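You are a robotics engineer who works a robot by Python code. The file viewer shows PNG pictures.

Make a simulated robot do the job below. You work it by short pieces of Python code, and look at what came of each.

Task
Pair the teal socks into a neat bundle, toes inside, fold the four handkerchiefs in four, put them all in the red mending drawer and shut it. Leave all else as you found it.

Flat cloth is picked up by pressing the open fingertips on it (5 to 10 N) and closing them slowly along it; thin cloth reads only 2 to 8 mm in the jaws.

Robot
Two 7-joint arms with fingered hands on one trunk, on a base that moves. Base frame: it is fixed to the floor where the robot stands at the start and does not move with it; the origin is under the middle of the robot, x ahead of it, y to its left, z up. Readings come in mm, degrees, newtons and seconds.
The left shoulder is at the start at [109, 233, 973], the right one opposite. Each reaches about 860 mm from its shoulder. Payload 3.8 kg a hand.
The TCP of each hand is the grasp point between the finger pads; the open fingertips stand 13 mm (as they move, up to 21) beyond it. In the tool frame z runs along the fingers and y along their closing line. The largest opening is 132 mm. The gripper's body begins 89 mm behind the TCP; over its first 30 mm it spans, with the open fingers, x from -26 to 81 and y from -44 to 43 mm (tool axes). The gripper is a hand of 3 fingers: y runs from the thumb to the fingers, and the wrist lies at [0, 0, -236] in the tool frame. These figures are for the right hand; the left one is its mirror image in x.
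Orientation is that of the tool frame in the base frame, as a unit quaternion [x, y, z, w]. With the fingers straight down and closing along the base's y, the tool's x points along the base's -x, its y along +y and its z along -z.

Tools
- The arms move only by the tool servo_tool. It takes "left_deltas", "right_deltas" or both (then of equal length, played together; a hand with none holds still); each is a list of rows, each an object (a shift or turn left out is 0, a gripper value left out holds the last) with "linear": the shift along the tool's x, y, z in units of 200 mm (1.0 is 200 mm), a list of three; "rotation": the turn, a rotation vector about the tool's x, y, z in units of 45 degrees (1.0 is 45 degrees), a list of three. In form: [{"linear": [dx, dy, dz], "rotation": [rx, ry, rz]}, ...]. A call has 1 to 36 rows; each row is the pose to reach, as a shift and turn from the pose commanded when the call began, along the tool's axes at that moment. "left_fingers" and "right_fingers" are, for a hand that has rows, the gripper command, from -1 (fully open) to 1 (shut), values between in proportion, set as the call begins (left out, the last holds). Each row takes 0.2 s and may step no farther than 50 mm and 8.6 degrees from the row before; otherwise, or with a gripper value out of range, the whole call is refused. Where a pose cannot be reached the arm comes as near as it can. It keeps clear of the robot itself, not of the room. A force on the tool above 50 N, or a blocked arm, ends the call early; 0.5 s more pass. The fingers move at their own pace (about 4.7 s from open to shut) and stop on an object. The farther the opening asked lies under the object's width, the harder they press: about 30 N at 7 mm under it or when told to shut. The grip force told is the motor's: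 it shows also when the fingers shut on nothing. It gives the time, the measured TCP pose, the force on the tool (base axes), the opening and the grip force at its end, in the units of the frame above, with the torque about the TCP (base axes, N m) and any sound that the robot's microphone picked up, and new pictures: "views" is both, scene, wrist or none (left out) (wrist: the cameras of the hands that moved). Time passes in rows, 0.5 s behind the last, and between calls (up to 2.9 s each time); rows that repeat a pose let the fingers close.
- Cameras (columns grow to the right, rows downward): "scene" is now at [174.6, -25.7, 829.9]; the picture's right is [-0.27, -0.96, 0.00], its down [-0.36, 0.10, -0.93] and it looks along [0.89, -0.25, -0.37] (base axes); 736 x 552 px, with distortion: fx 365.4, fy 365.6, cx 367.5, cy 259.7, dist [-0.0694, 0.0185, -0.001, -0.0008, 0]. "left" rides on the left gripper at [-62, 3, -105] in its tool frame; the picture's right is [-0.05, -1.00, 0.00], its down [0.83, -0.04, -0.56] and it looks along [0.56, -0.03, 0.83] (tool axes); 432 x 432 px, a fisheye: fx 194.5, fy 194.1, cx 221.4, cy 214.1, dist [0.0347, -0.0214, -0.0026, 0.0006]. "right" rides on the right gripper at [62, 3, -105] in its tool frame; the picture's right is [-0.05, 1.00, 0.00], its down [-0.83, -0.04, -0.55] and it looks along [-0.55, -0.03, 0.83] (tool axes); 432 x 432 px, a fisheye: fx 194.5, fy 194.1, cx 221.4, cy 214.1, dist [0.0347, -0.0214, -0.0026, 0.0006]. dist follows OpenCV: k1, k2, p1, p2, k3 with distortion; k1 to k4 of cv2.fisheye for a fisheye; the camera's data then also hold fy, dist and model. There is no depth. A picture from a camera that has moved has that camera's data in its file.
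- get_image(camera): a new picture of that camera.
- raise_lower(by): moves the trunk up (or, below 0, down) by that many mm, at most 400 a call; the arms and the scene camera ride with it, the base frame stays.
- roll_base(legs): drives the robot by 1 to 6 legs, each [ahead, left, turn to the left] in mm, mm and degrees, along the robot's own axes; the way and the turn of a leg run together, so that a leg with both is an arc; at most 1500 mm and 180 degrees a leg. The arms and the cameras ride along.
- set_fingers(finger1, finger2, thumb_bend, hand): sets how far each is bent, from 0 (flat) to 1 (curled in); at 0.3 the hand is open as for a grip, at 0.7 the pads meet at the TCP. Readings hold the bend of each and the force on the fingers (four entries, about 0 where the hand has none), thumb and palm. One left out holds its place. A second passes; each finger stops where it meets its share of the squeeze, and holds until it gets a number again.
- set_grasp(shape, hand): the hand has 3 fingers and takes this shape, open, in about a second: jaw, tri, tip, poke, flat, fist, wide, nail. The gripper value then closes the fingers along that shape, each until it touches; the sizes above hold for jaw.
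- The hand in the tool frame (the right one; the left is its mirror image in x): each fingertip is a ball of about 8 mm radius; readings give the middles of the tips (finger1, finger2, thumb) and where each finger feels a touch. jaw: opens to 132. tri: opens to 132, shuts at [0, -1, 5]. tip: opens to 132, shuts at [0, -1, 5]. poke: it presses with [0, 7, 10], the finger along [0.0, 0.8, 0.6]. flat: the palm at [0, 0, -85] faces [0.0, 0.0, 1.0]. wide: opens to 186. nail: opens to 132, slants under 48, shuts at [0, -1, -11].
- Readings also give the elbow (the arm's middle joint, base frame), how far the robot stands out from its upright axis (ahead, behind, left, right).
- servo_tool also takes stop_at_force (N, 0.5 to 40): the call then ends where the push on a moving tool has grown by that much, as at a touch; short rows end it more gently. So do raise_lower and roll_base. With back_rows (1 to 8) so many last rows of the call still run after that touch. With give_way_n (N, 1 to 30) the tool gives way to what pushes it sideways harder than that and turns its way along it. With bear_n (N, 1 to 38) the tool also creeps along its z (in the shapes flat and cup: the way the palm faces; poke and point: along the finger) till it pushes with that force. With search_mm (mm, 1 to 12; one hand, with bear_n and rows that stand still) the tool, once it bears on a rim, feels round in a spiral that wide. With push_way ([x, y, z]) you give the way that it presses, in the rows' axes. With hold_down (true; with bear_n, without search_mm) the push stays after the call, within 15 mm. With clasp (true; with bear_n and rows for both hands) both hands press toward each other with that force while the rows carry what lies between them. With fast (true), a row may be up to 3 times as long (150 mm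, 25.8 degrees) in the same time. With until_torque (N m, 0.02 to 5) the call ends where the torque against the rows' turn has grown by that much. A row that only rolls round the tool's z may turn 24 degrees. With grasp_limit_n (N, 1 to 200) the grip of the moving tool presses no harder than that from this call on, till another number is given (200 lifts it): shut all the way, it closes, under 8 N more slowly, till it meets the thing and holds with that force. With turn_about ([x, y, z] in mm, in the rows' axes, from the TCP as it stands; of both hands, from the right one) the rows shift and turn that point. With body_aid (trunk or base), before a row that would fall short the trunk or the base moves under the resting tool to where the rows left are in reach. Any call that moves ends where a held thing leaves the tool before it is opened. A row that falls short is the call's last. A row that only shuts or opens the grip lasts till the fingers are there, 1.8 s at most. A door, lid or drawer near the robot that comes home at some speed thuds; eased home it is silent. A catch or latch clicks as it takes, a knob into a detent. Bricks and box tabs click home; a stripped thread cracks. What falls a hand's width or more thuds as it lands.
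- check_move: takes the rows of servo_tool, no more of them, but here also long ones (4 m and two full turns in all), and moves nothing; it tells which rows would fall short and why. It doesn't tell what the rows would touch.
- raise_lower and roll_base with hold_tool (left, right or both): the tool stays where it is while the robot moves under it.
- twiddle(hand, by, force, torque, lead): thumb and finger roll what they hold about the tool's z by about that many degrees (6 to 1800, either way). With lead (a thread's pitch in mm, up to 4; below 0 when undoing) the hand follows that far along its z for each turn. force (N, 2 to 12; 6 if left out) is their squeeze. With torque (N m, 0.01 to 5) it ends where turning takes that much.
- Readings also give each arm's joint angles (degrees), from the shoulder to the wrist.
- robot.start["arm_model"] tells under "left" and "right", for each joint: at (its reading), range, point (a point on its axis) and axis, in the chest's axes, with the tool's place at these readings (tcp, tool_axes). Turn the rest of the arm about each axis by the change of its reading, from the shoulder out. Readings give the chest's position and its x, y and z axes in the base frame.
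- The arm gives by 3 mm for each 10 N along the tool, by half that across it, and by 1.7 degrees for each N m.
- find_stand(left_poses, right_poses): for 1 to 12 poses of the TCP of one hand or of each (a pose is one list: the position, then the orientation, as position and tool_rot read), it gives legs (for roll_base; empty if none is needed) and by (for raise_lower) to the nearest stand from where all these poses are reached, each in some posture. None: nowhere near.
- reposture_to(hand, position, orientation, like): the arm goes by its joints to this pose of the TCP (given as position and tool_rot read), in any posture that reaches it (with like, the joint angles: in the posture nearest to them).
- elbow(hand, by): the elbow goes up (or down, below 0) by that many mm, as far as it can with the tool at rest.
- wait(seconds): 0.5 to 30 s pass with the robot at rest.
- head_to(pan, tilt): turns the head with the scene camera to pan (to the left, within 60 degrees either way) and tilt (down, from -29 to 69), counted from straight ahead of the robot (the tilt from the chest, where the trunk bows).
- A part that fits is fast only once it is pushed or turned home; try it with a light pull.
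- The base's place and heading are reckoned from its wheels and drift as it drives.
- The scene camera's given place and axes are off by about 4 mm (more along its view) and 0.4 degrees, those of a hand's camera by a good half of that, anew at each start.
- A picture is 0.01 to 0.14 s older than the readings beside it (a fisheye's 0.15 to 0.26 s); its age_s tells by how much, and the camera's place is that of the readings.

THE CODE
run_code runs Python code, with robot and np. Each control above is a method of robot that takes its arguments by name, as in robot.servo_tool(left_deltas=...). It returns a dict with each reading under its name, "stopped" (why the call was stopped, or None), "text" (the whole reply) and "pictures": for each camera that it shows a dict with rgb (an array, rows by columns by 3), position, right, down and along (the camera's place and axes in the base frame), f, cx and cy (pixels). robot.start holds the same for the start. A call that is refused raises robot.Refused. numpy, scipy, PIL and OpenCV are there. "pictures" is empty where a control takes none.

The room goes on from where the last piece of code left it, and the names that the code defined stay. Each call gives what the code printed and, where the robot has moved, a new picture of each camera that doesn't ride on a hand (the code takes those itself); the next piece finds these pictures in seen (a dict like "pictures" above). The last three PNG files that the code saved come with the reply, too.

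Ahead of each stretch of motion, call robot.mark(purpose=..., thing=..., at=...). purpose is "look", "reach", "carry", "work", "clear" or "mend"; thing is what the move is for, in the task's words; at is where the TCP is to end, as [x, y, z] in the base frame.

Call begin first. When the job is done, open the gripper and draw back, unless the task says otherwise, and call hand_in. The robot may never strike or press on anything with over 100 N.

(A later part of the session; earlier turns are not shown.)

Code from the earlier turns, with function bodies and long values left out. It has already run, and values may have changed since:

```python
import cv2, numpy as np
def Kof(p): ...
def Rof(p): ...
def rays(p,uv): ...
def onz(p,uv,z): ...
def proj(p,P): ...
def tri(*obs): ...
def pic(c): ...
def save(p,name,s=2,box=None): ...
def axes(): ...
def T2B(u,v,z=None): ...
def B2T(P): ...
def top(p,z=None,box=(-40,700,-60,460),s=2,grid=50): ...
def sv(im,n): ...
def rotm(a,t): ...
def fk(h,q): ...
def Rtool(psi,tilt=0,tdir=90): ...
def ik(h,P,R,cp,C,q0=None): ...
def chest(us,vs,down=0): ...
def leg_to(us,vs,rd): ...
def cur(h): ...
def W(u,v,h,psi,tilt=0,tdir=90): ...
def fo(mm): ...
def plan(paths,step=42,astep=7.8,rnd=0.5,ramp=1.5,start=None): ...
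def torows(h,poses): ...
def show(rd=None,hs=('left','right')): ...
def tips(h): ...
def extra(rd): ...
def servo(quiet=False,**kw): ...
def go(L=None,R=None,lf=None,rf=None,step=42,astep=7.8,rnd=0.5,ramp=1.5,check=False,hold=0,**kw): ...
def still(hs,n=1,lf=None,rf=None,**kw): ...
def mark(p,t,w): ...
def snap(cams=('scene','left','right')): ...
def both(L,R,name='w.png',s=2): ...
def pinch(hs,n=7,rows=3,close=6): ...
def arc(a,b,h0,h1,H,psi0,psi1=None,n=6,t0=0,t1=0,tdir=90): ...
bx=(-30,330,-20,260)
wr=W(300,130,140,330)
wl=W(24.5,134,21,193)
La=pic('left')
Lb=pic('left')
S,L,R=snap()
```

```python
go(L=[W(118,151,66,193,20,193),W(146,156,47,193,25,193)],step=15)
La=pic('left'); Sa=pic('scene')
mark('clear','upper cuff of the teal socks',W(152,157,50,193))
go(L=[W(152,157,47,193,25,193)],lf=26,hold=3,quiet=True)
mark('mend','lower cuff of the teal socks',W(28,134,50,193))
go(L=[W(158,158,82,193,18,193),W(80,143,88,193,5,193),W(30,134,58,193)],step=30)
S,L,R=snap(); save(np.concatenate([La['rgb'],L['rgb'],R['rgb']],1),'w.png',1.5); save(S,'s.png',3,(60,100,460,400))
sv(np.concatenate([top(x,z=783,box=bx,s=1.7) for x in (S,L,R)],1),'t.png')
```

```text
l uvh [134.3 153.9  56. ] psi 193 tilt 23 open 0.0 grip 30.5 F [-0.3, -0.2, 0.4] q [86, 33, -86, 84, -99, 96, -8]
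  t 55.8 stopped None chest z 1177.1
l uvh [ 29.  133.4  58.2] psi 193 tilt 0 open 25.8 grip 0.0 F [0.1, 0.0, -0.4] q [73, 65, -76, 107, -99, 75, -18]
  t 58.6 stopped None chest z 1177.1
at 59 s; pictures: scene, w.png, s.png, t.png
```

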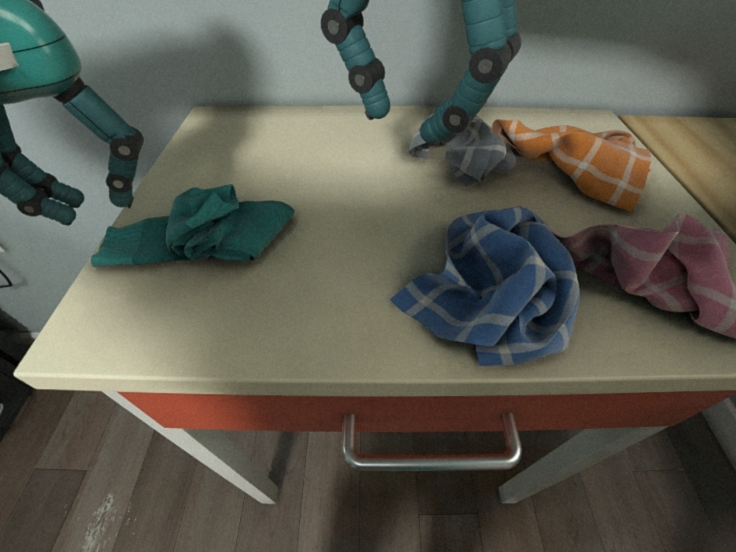

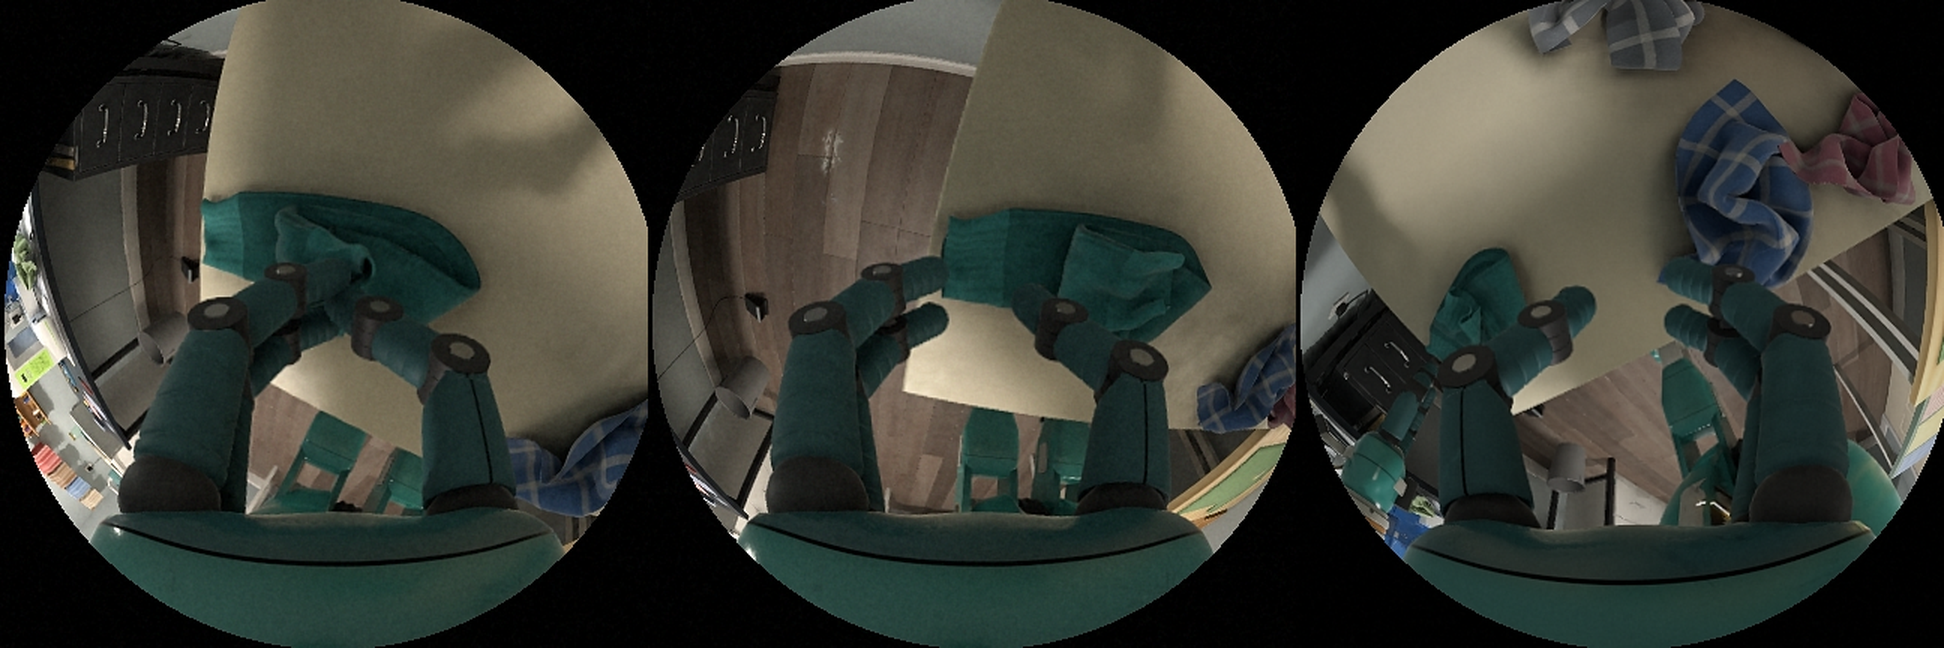

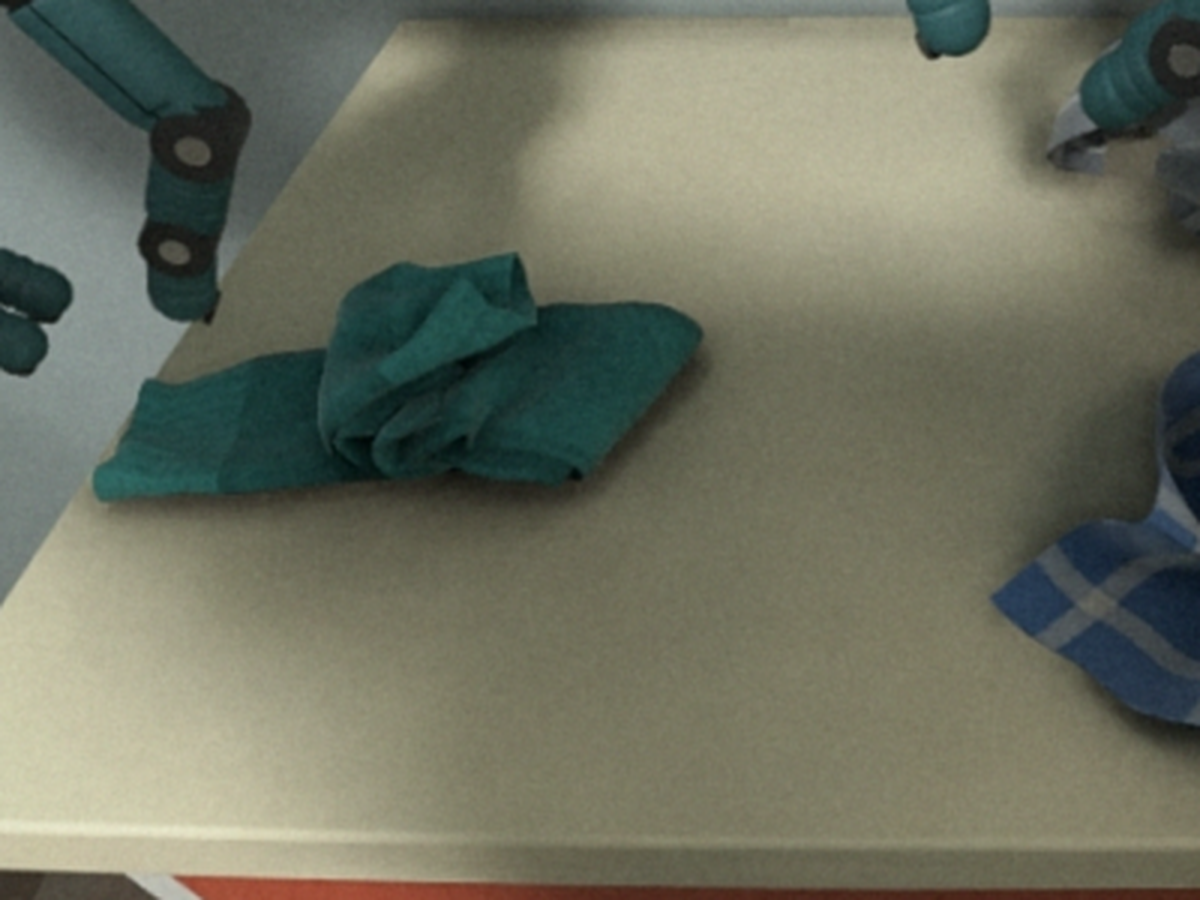

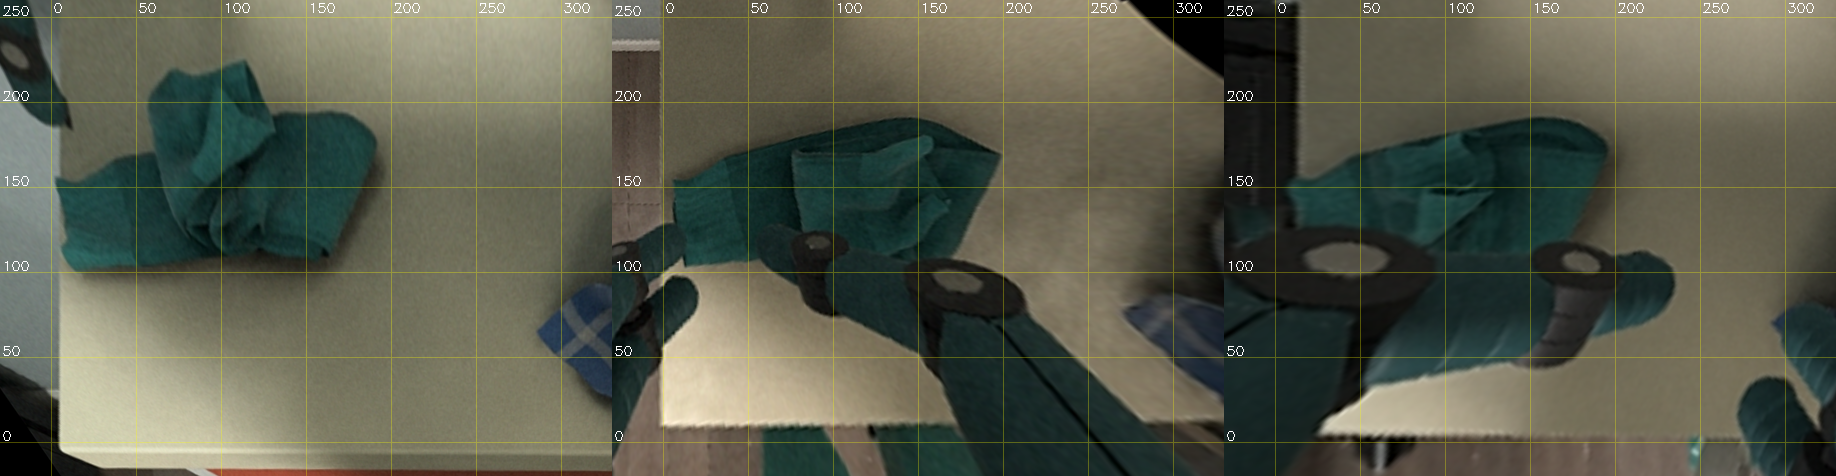

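```python
wl=W(25,132,20,192)
go(L=[wl],lf=20,step=15)
still(['left'],4,bear_n=8,quiet=True)
La=pic('left')
still(['left'],2,lf=0,bear_n=8)
Lb=pic('left')
mark('work','wrap the lower cuff over the toes',W(135,152,52,193))
go(L=[W(30,133,42,192),W(52,137,66,192,5,193),W(85,143,74,192,12,193)],step=18)
S,L,R=snap(); save(np.concatenate([La['rgb'],Lb['rgb'],L['rgb']],1),'w.png',1.5); save(S,'s.png',3,(60,100,460,400))
```

```text
l uvh [ 25.5 132.1  19.9] psi 192 tilt 0 open 19.4 grip 0.2 F [0.3, 0.1, -0.2] q [71, 63, -79, 104, -102, 71, -20]
  t 60.0 stopped None chest z 1177.5
l uvh [ 26.6 133.5  13.5] psi 192 tilt 0 open 0.0 grip 30.1 F [0.5, 0.2, 6.2] q [70, 63, -79, 103, -103, 70, -20]
  t 63.3 stopped None chest z 1177.3
l uvh [ 84.3 142.   70.6] psi 192 tilt 12 open 0.0 grip 30.0 F [-0.5, 0.1, -0.1] q [82, 50, -80, 99, -100, 89, -10]
  t 65.1 stopped None chest z 1177.5
at 65 s; pictures: scene, w.png, s.png
```

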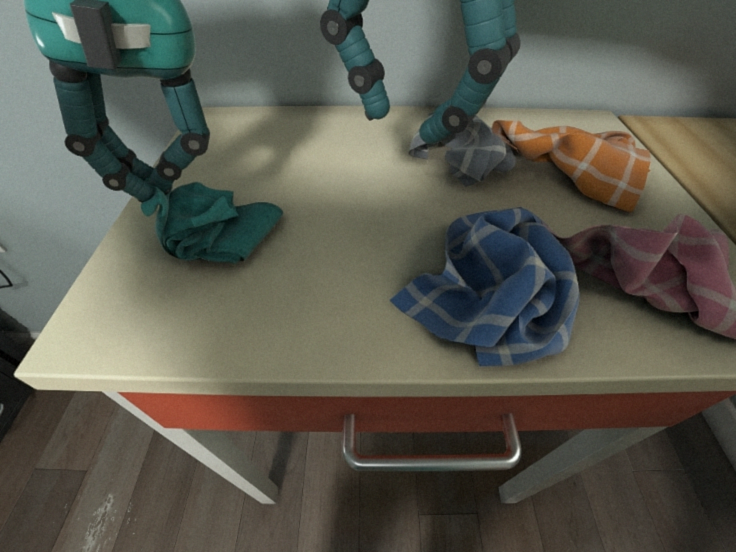

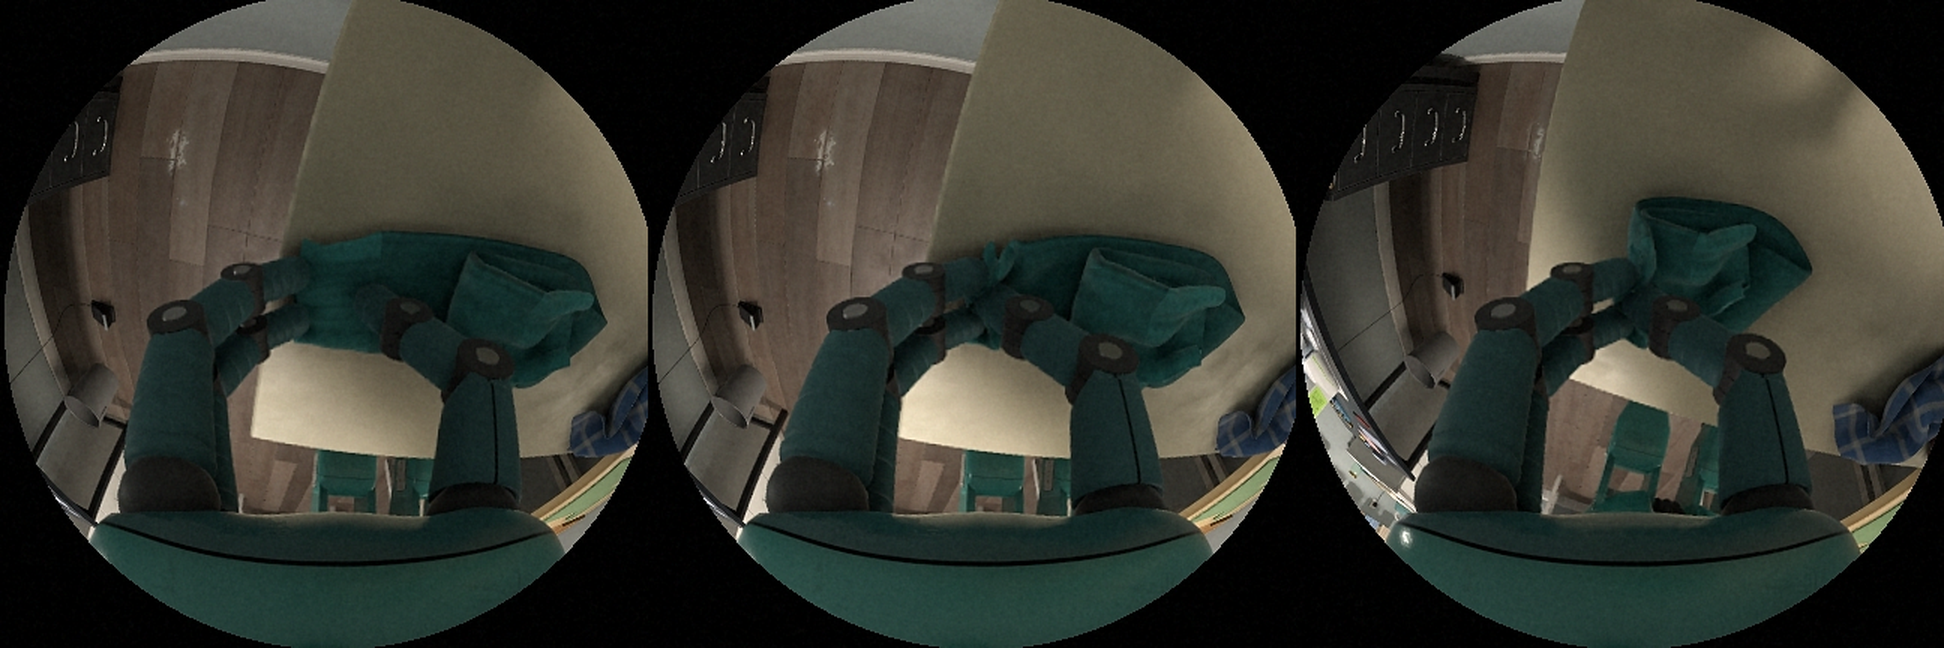

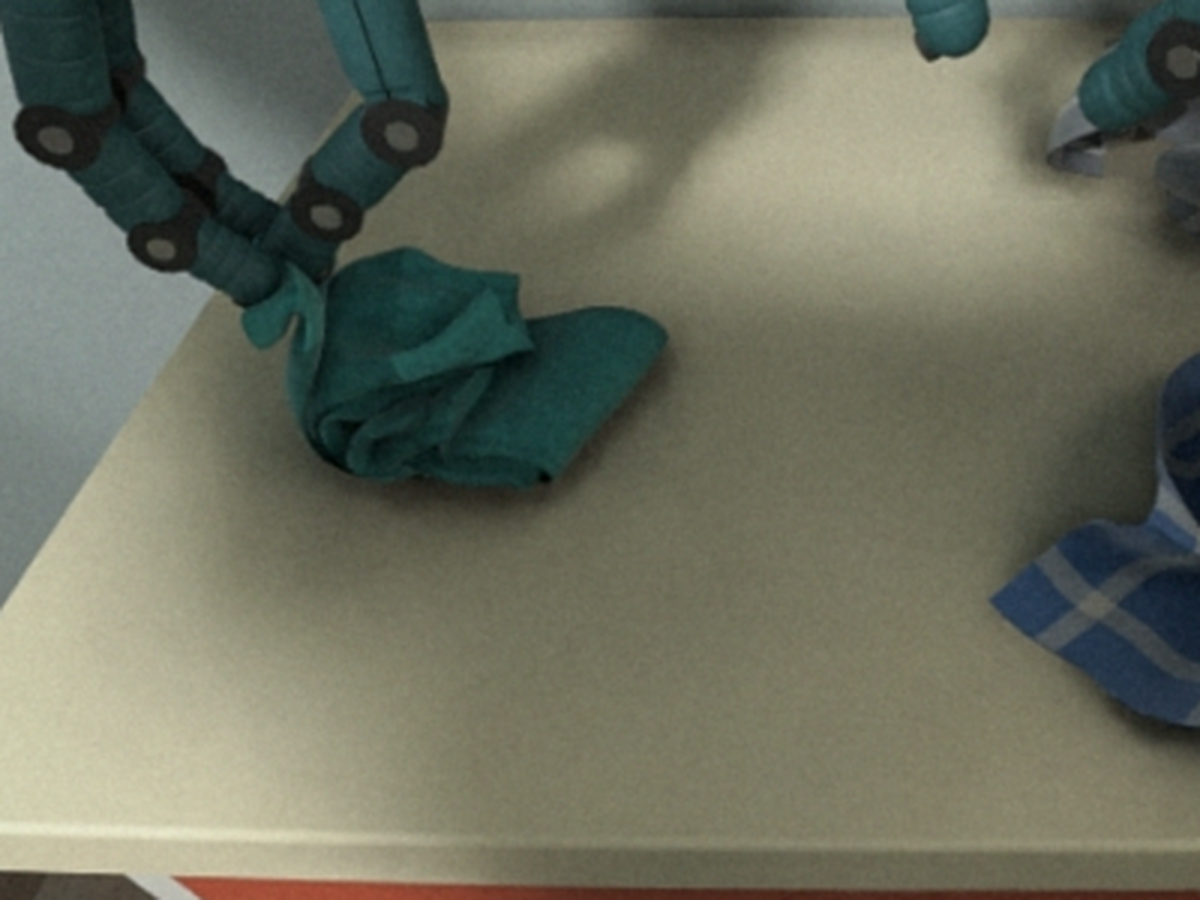

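```python
go(L=[W(106,145,85,192,16,193),W(132,149,78,192,21,193),W(150,151,60,192,25,193),W(155,152,44,192,25,193)],step=15,hold=1)
S,L,R=snap(); both(L,R); save(S,'s.png',3,(60,100,460,400))
```

```text
l uvh [139.3 149.3  71. ] psi 192 tilt 23 open 0.0 grip 29.9 F [-0.3, -0.5, -0.4] q [87, 34, -84, 86, -98, 98, -7]
  t 67.8 stopped None chest z 1177.5
at 68 s; pictures: scene, w.png, s.png
```

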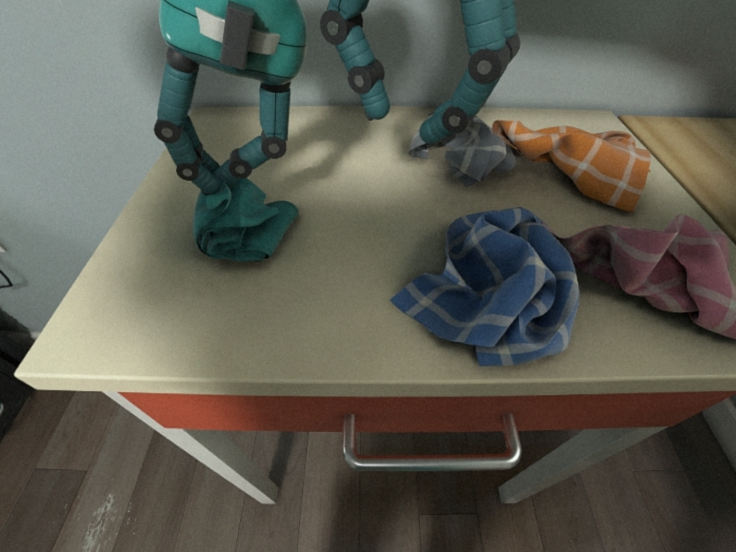

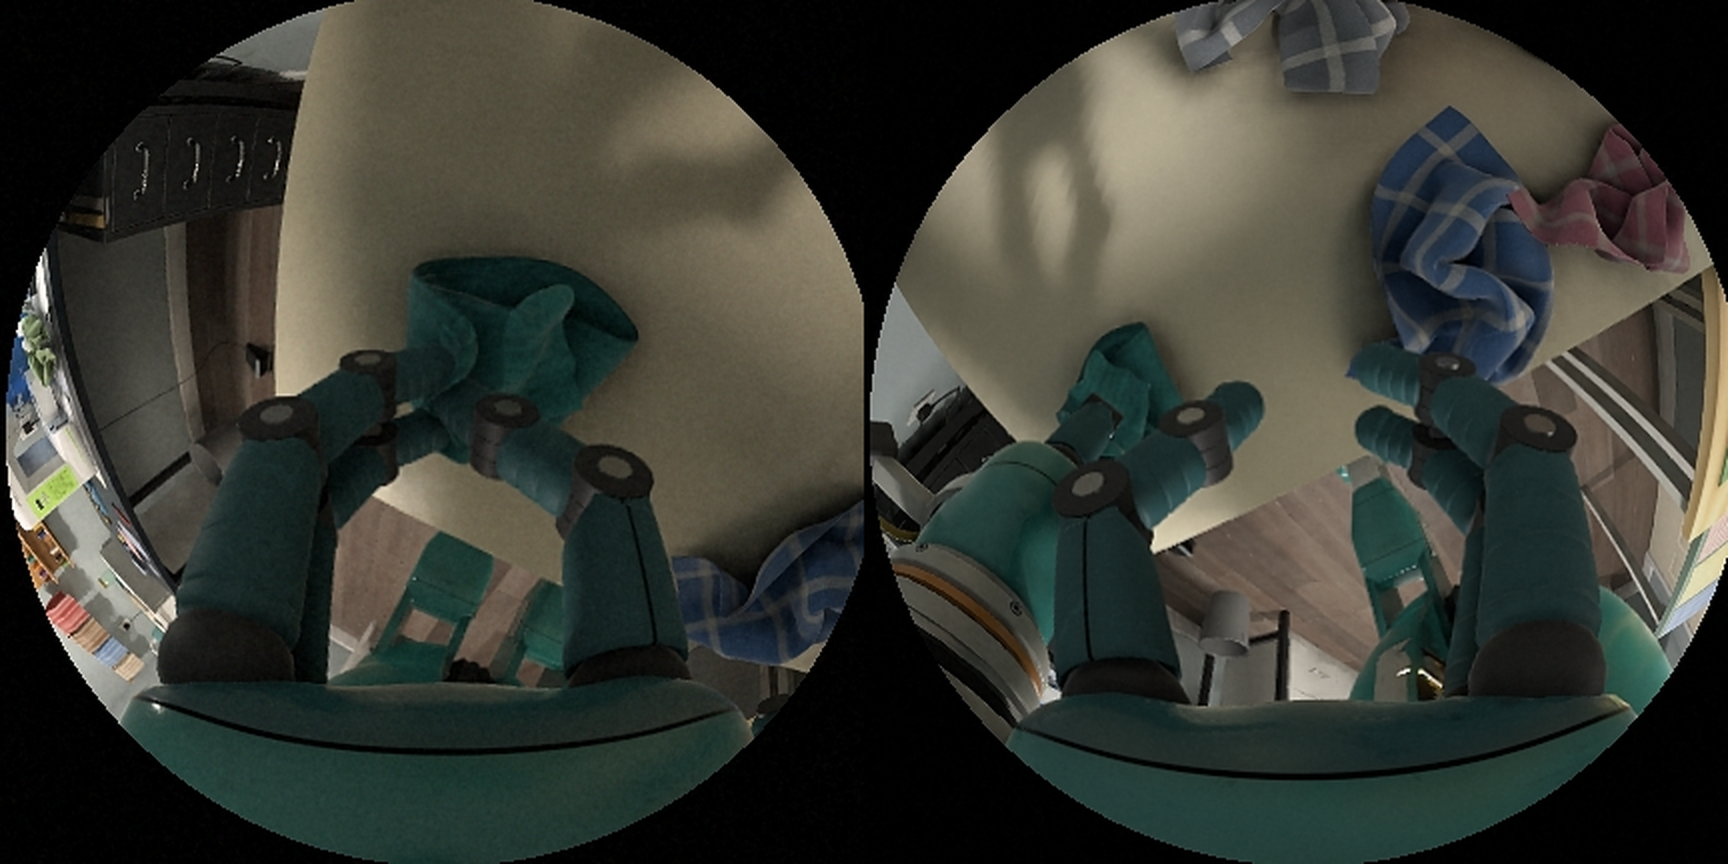

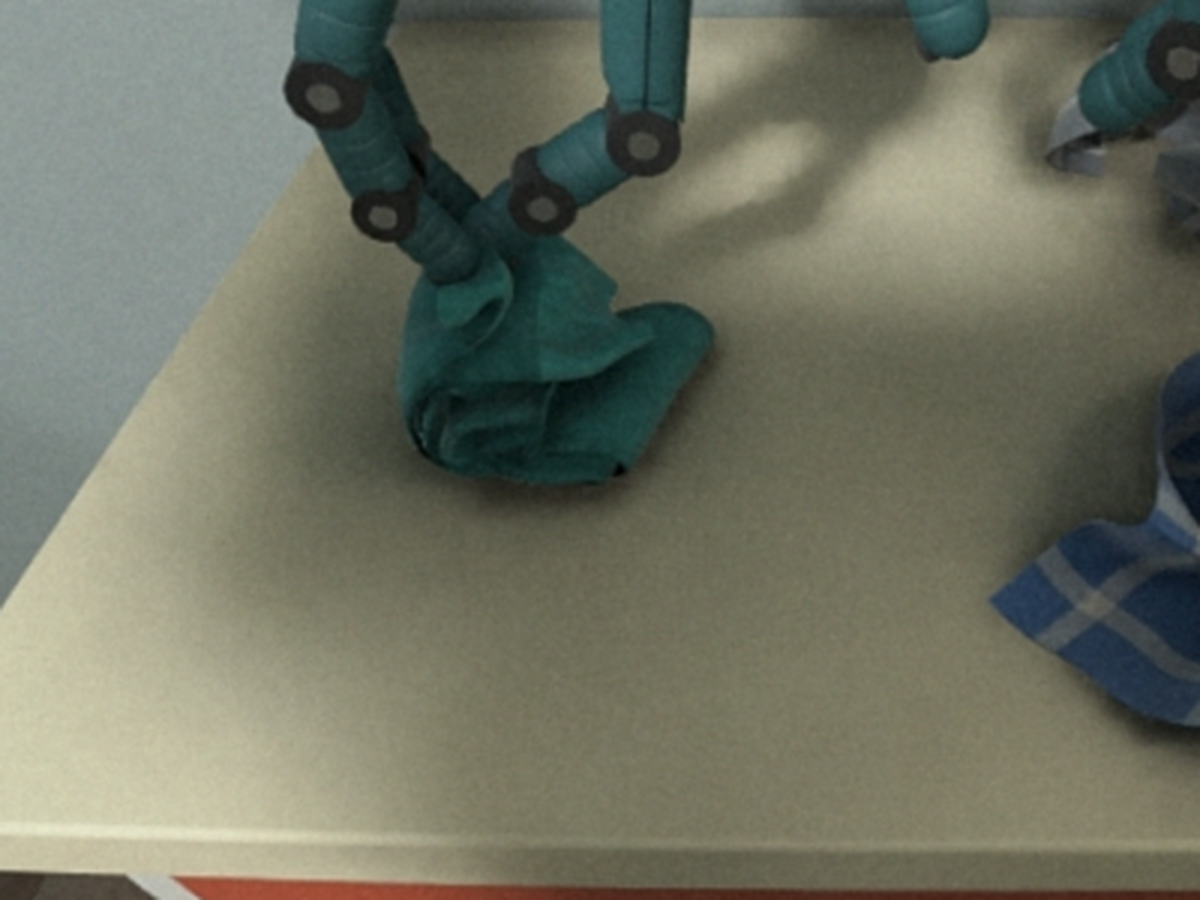

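```python
go(L=[W(150,147,66,192,25,193),W(160,146,54,192,25,193),W(163,146,42,192,25,193)],R=[W(375,135,140,322),W(410,138,140,316),W(420,140,140,314)],step=[35,20,12],hold=1)
La=pic('left'); Sa=pic('scene')
mark('clear','teal socks',W(175,150,90,192))
go(L=[W(168,147,44,192,25,193)],lf=24,hold=3,quiet=True)
go(L=[W(178,148,70,192,22,193),W(200,130,110,200,10,193),W(215,100,120,210)],step=25)
S,L,R=snap(); save(np.concatenate([La['rgb'],L['rgb'],R['rgb']],1),'w.png',1.5); save(np.concatenate([Sa['rgb'][150:300,130:350],S['rgb'][150:300,130:350]],1),'s.png',4)
```

```text
l uvh [162.1 145.6  41.9] psi 192 tilt 25 open 0.0 grip 30.4 F [-0.1, -0.2, 0.6] q [86, 27, -86, 79, -100, 98, -7]
r uvh [420.1 139.7 140.1] psi 314 tilt 0 open 29.3 grip 0.0 F [-0.1, 0.4, 0.2] q [85, 57, -73, 107, -92, 84, 24]
  t 72.0 stopped None chest z 1177.5
l uvh [215.7  99.2 120. ] psi 210 tilt 0 open 24.1 grip 0.2 F [-0.3, 0.3, -0.1] q [84, 41, -72, 107, -98, 88, 24]
  t 75.1 stopped None chest z 1177.5
at 75 s; pictures: scene, w.png, s.png
```

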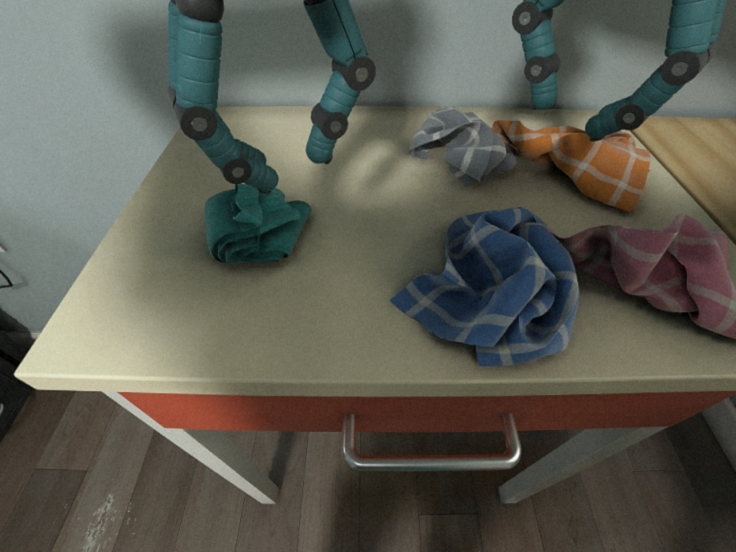

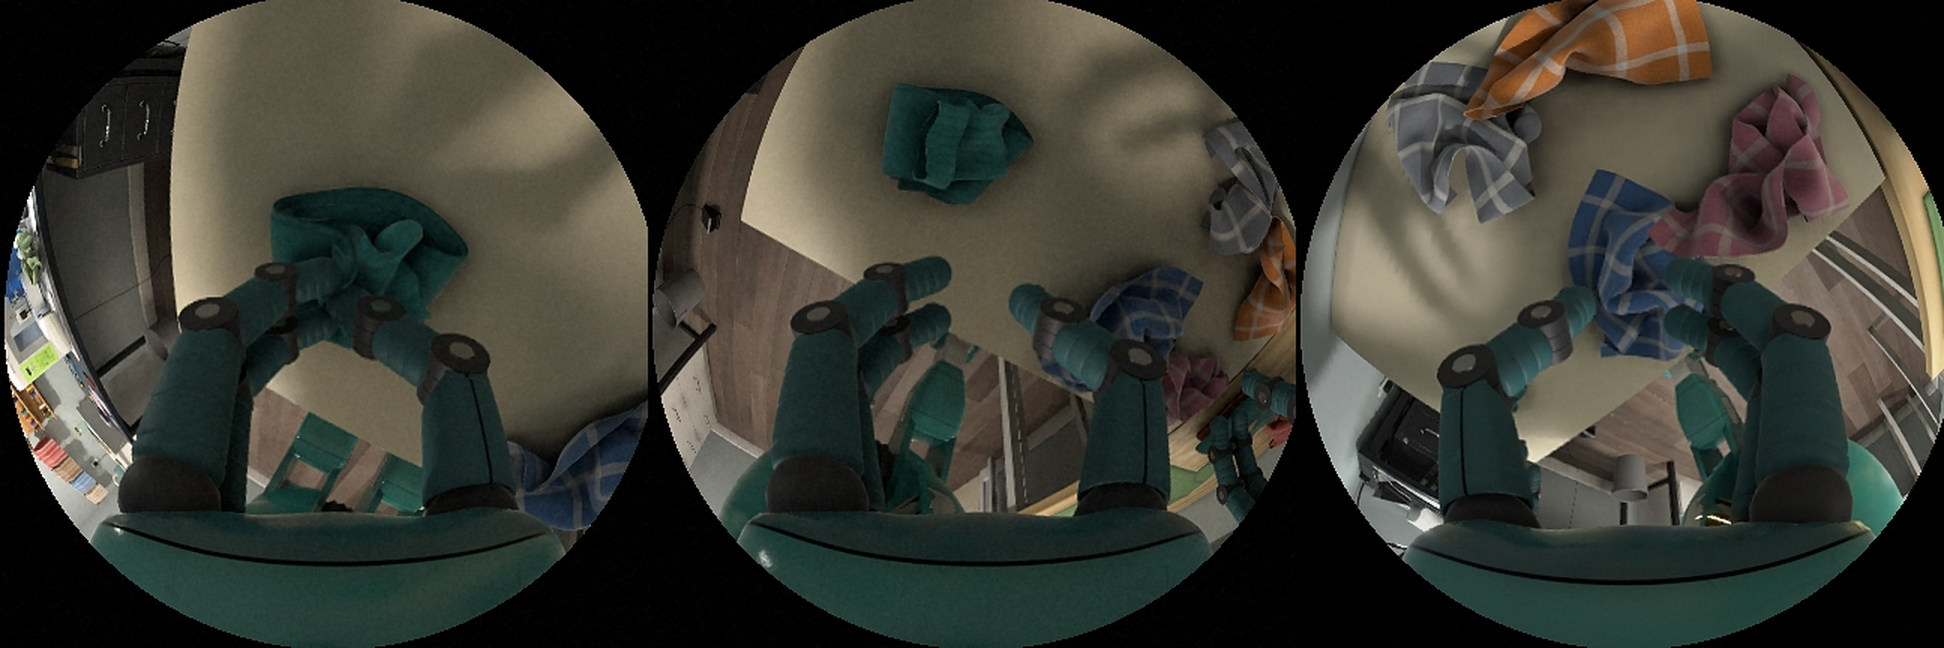

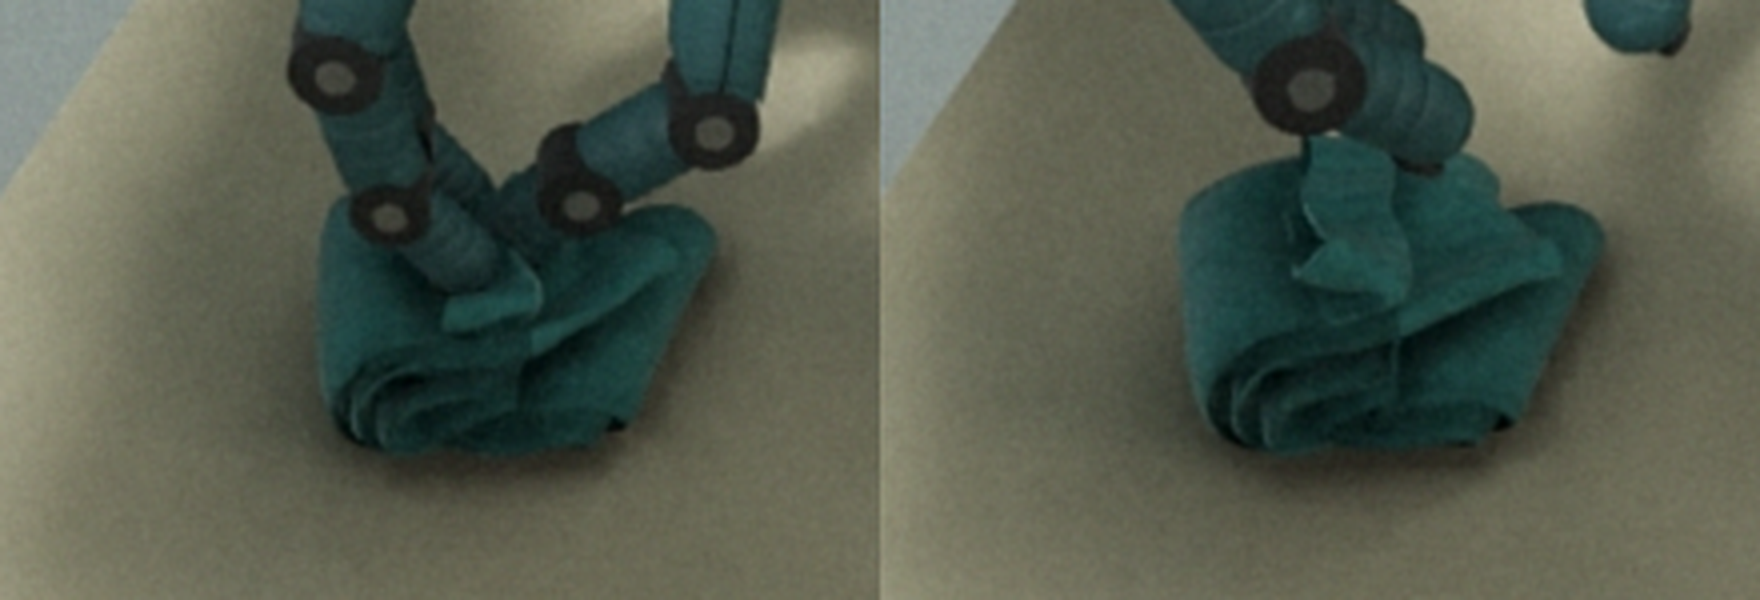

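```python
bx=(60,260,60,240)
sv(np.concatenate([top(x,z=z,box=bx,s=3,grid=20) for x,z in ((S,790),(L,790),(L,812))],1),'t.png')
save(R,'r.png',4,(40,0,432,280))
save(S,'s.png',5,(380,190,640,380))
```

```text
at 75 s; pictures: t.png, r.png, s.png
```

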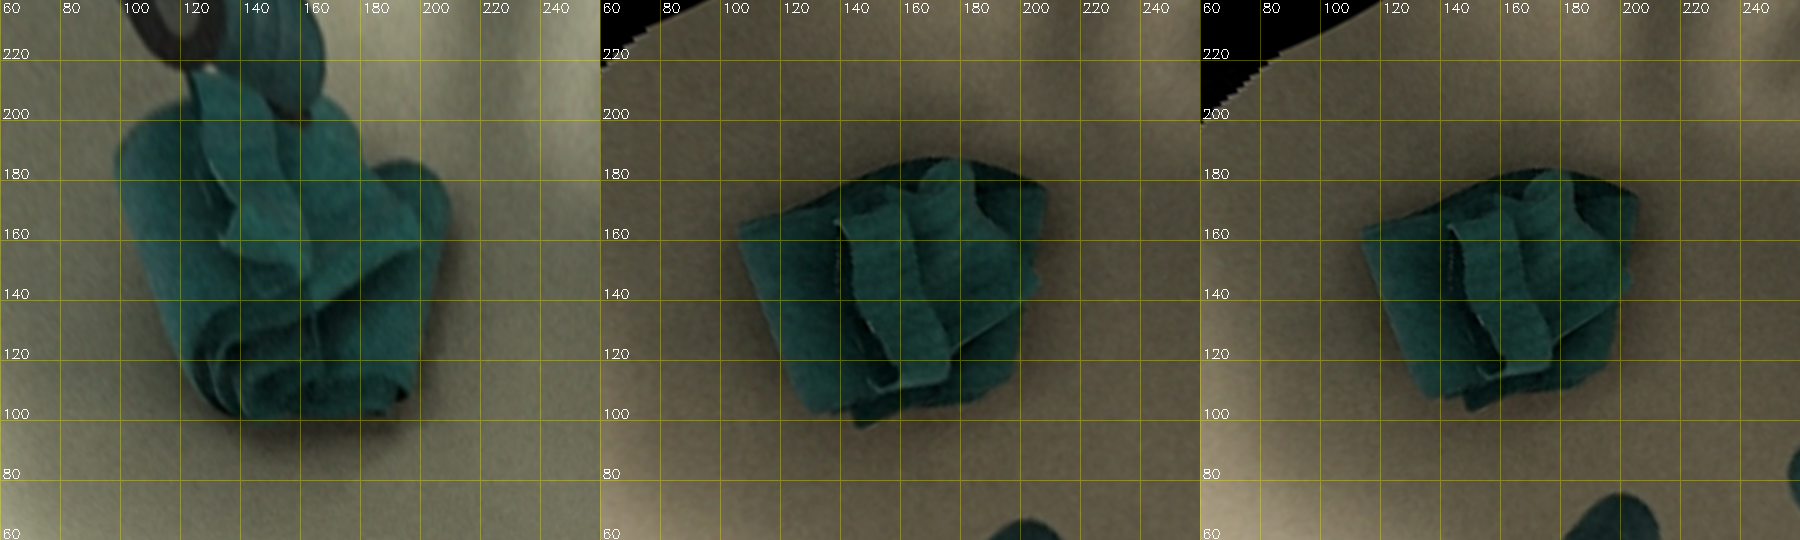

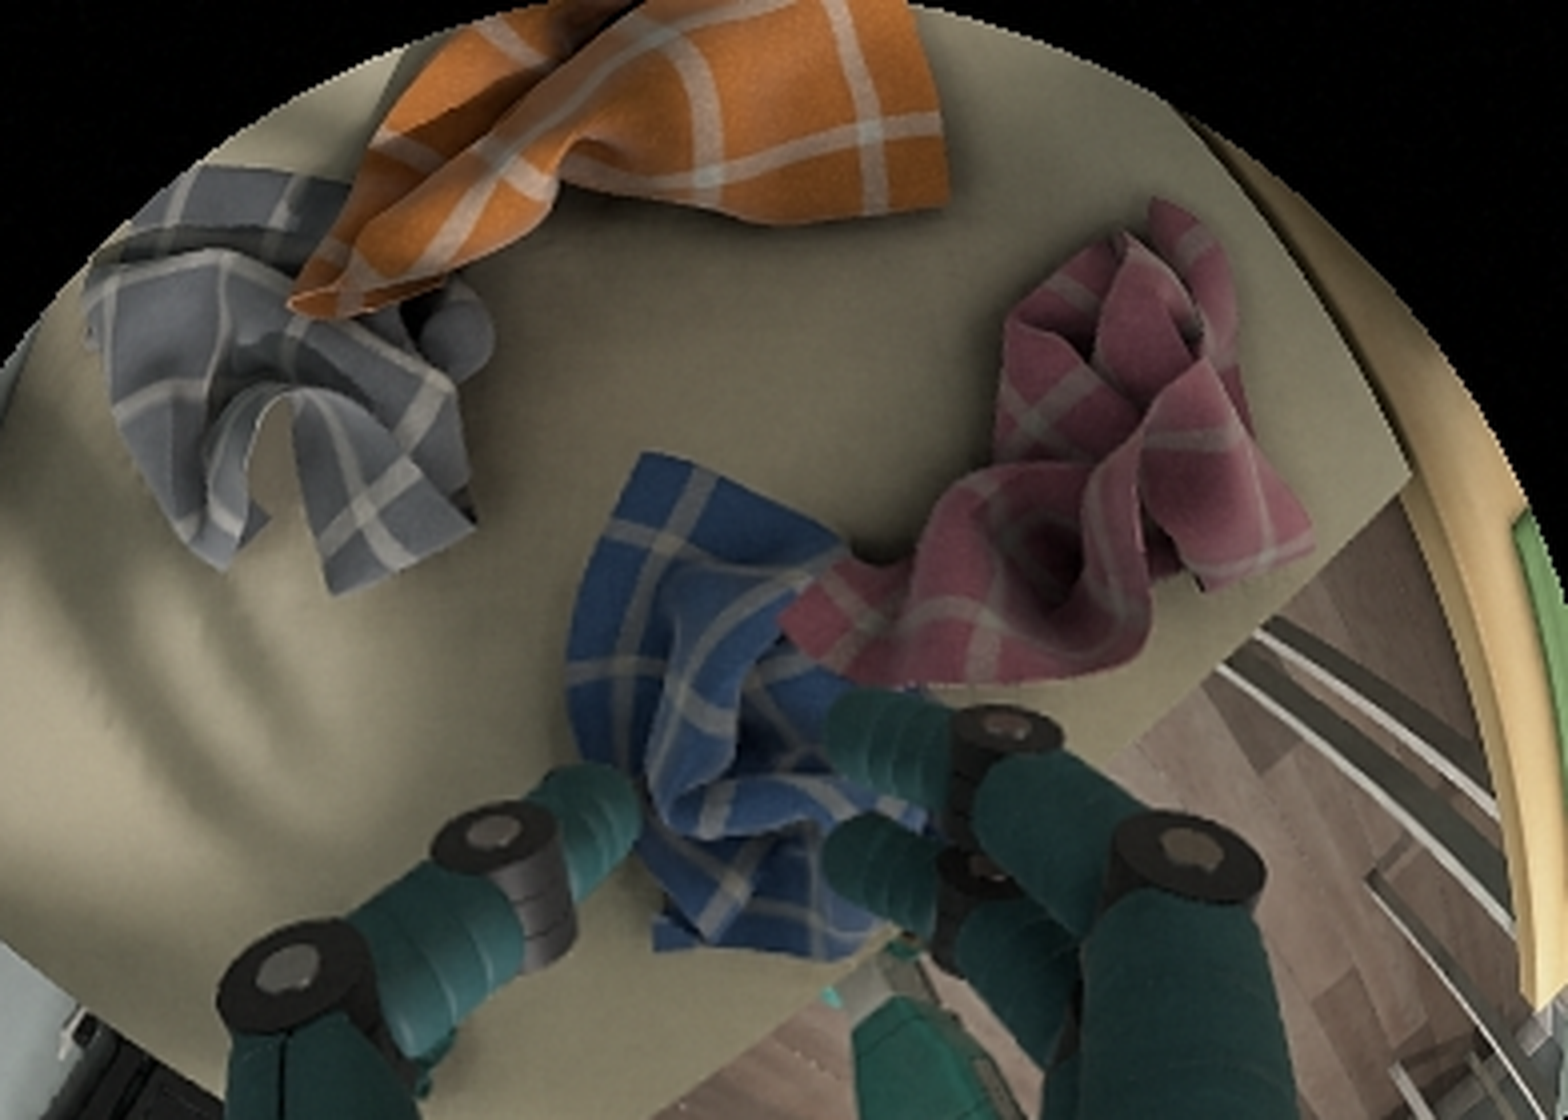

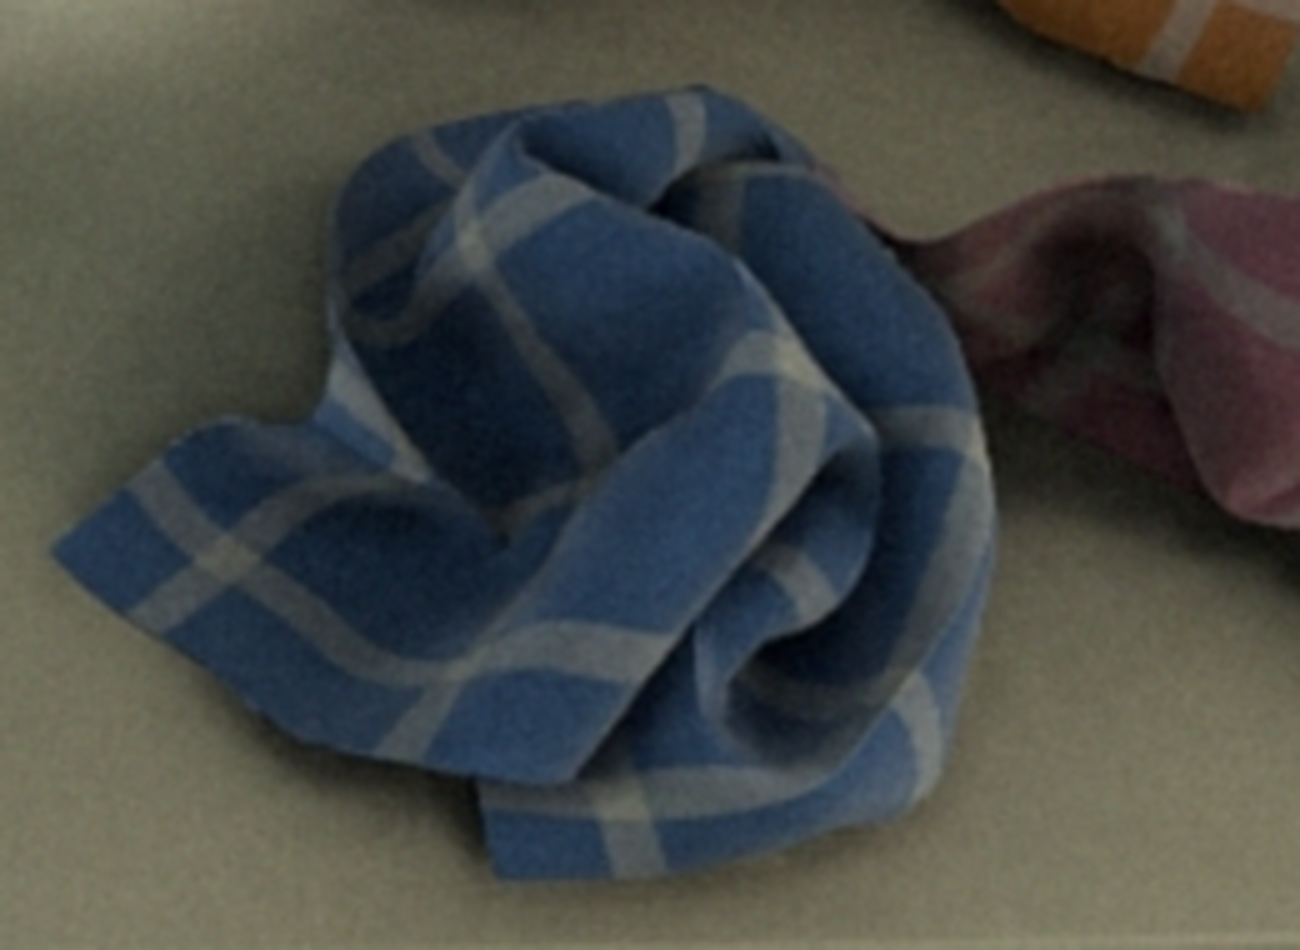

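```python
mark('work','smooth the outer cuff of the teal socks',W(196,150,46,285))
go(L=[W(150,120,100,255),W(124,130,70,282),W(128,131,50,285),W(165,141,48,285),W(196,150,44,285),W(196,150,85,282)],step=[35,30,18,15,15,25])
S,L,R=snap(); save(L,'w.png',2); save(S,'s.png',4,(150,150,370,300))
```

```text
l uvh [195.3 150.6  85.3] psi 282 tilt 0 open 24.1 grip 0.2 F [0.0, 0.5, -0.4] q [79, 40, -70, 96, -102, 87, 84]
  t 79.3 stopped None chest z 1177.1
at 79 s; pictures: scene, w.png, s.png
```

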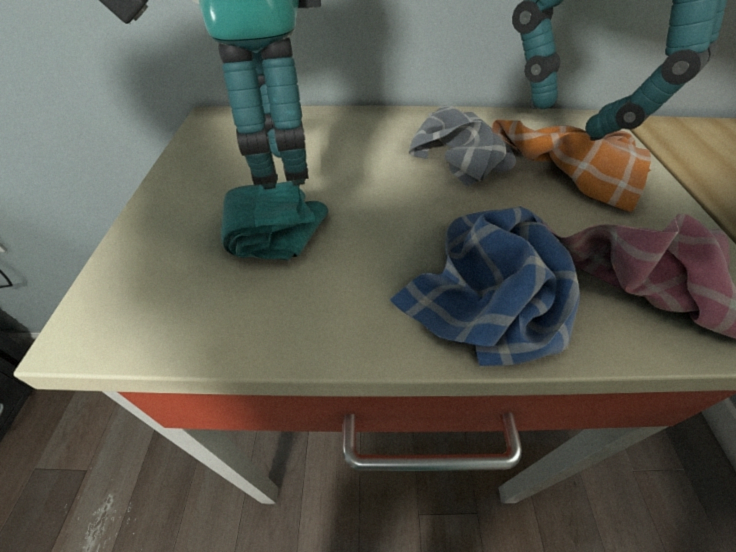

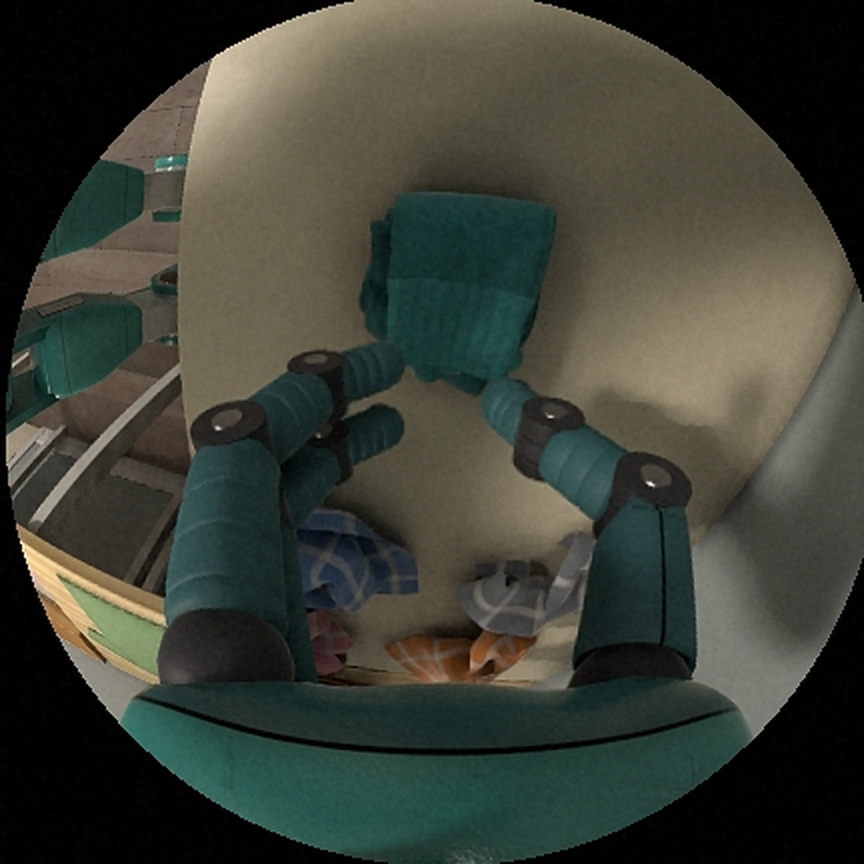

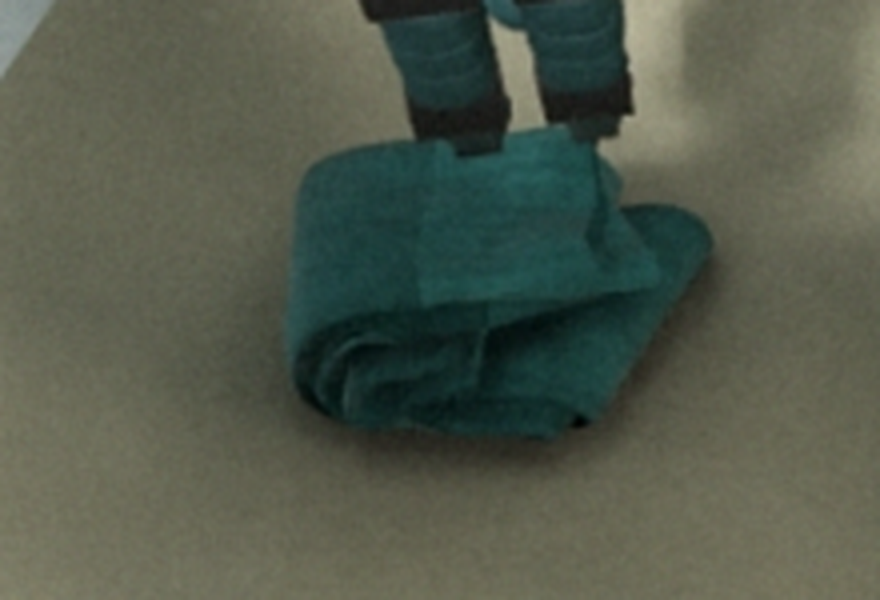

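```python
w=W(174,142,17,278)
mark('reach','teal sock bundle',w)
go(L=[W(175,143,62,278),w],lf=92,step=[4,12],rnd=1)
La=pic('left')
w=W(125,338,17,275,3)
mark('carry','teal sock bundle, aside to free the table',w)
go(L=[W(172,152,17,278),W(150,245,17,280),w],lf=70,step=[5,25,25])
S,L,R=snap(); both(La,L)
```

```text
l uvh [174.5 142.5  16.2] psi 278 tilt 1 open 90.5 grip 0.1 F [-0.1, 0.2, 0.2] q [73, 40, -74, 95, -108, 81, 79]
  t 82.5 stopped None chest z 1177.1
l uvh [124.5 337.4  16. ] psi 275 tilt 3 open 69.3 grip 0.0 F [-0.1, 0.1, 0.0] q [84, 15, -70, 17, -99, 74, 23]
  t 85.3 stopped None chest z 1177.1
at 86 s; pictures: scene, w.png
```

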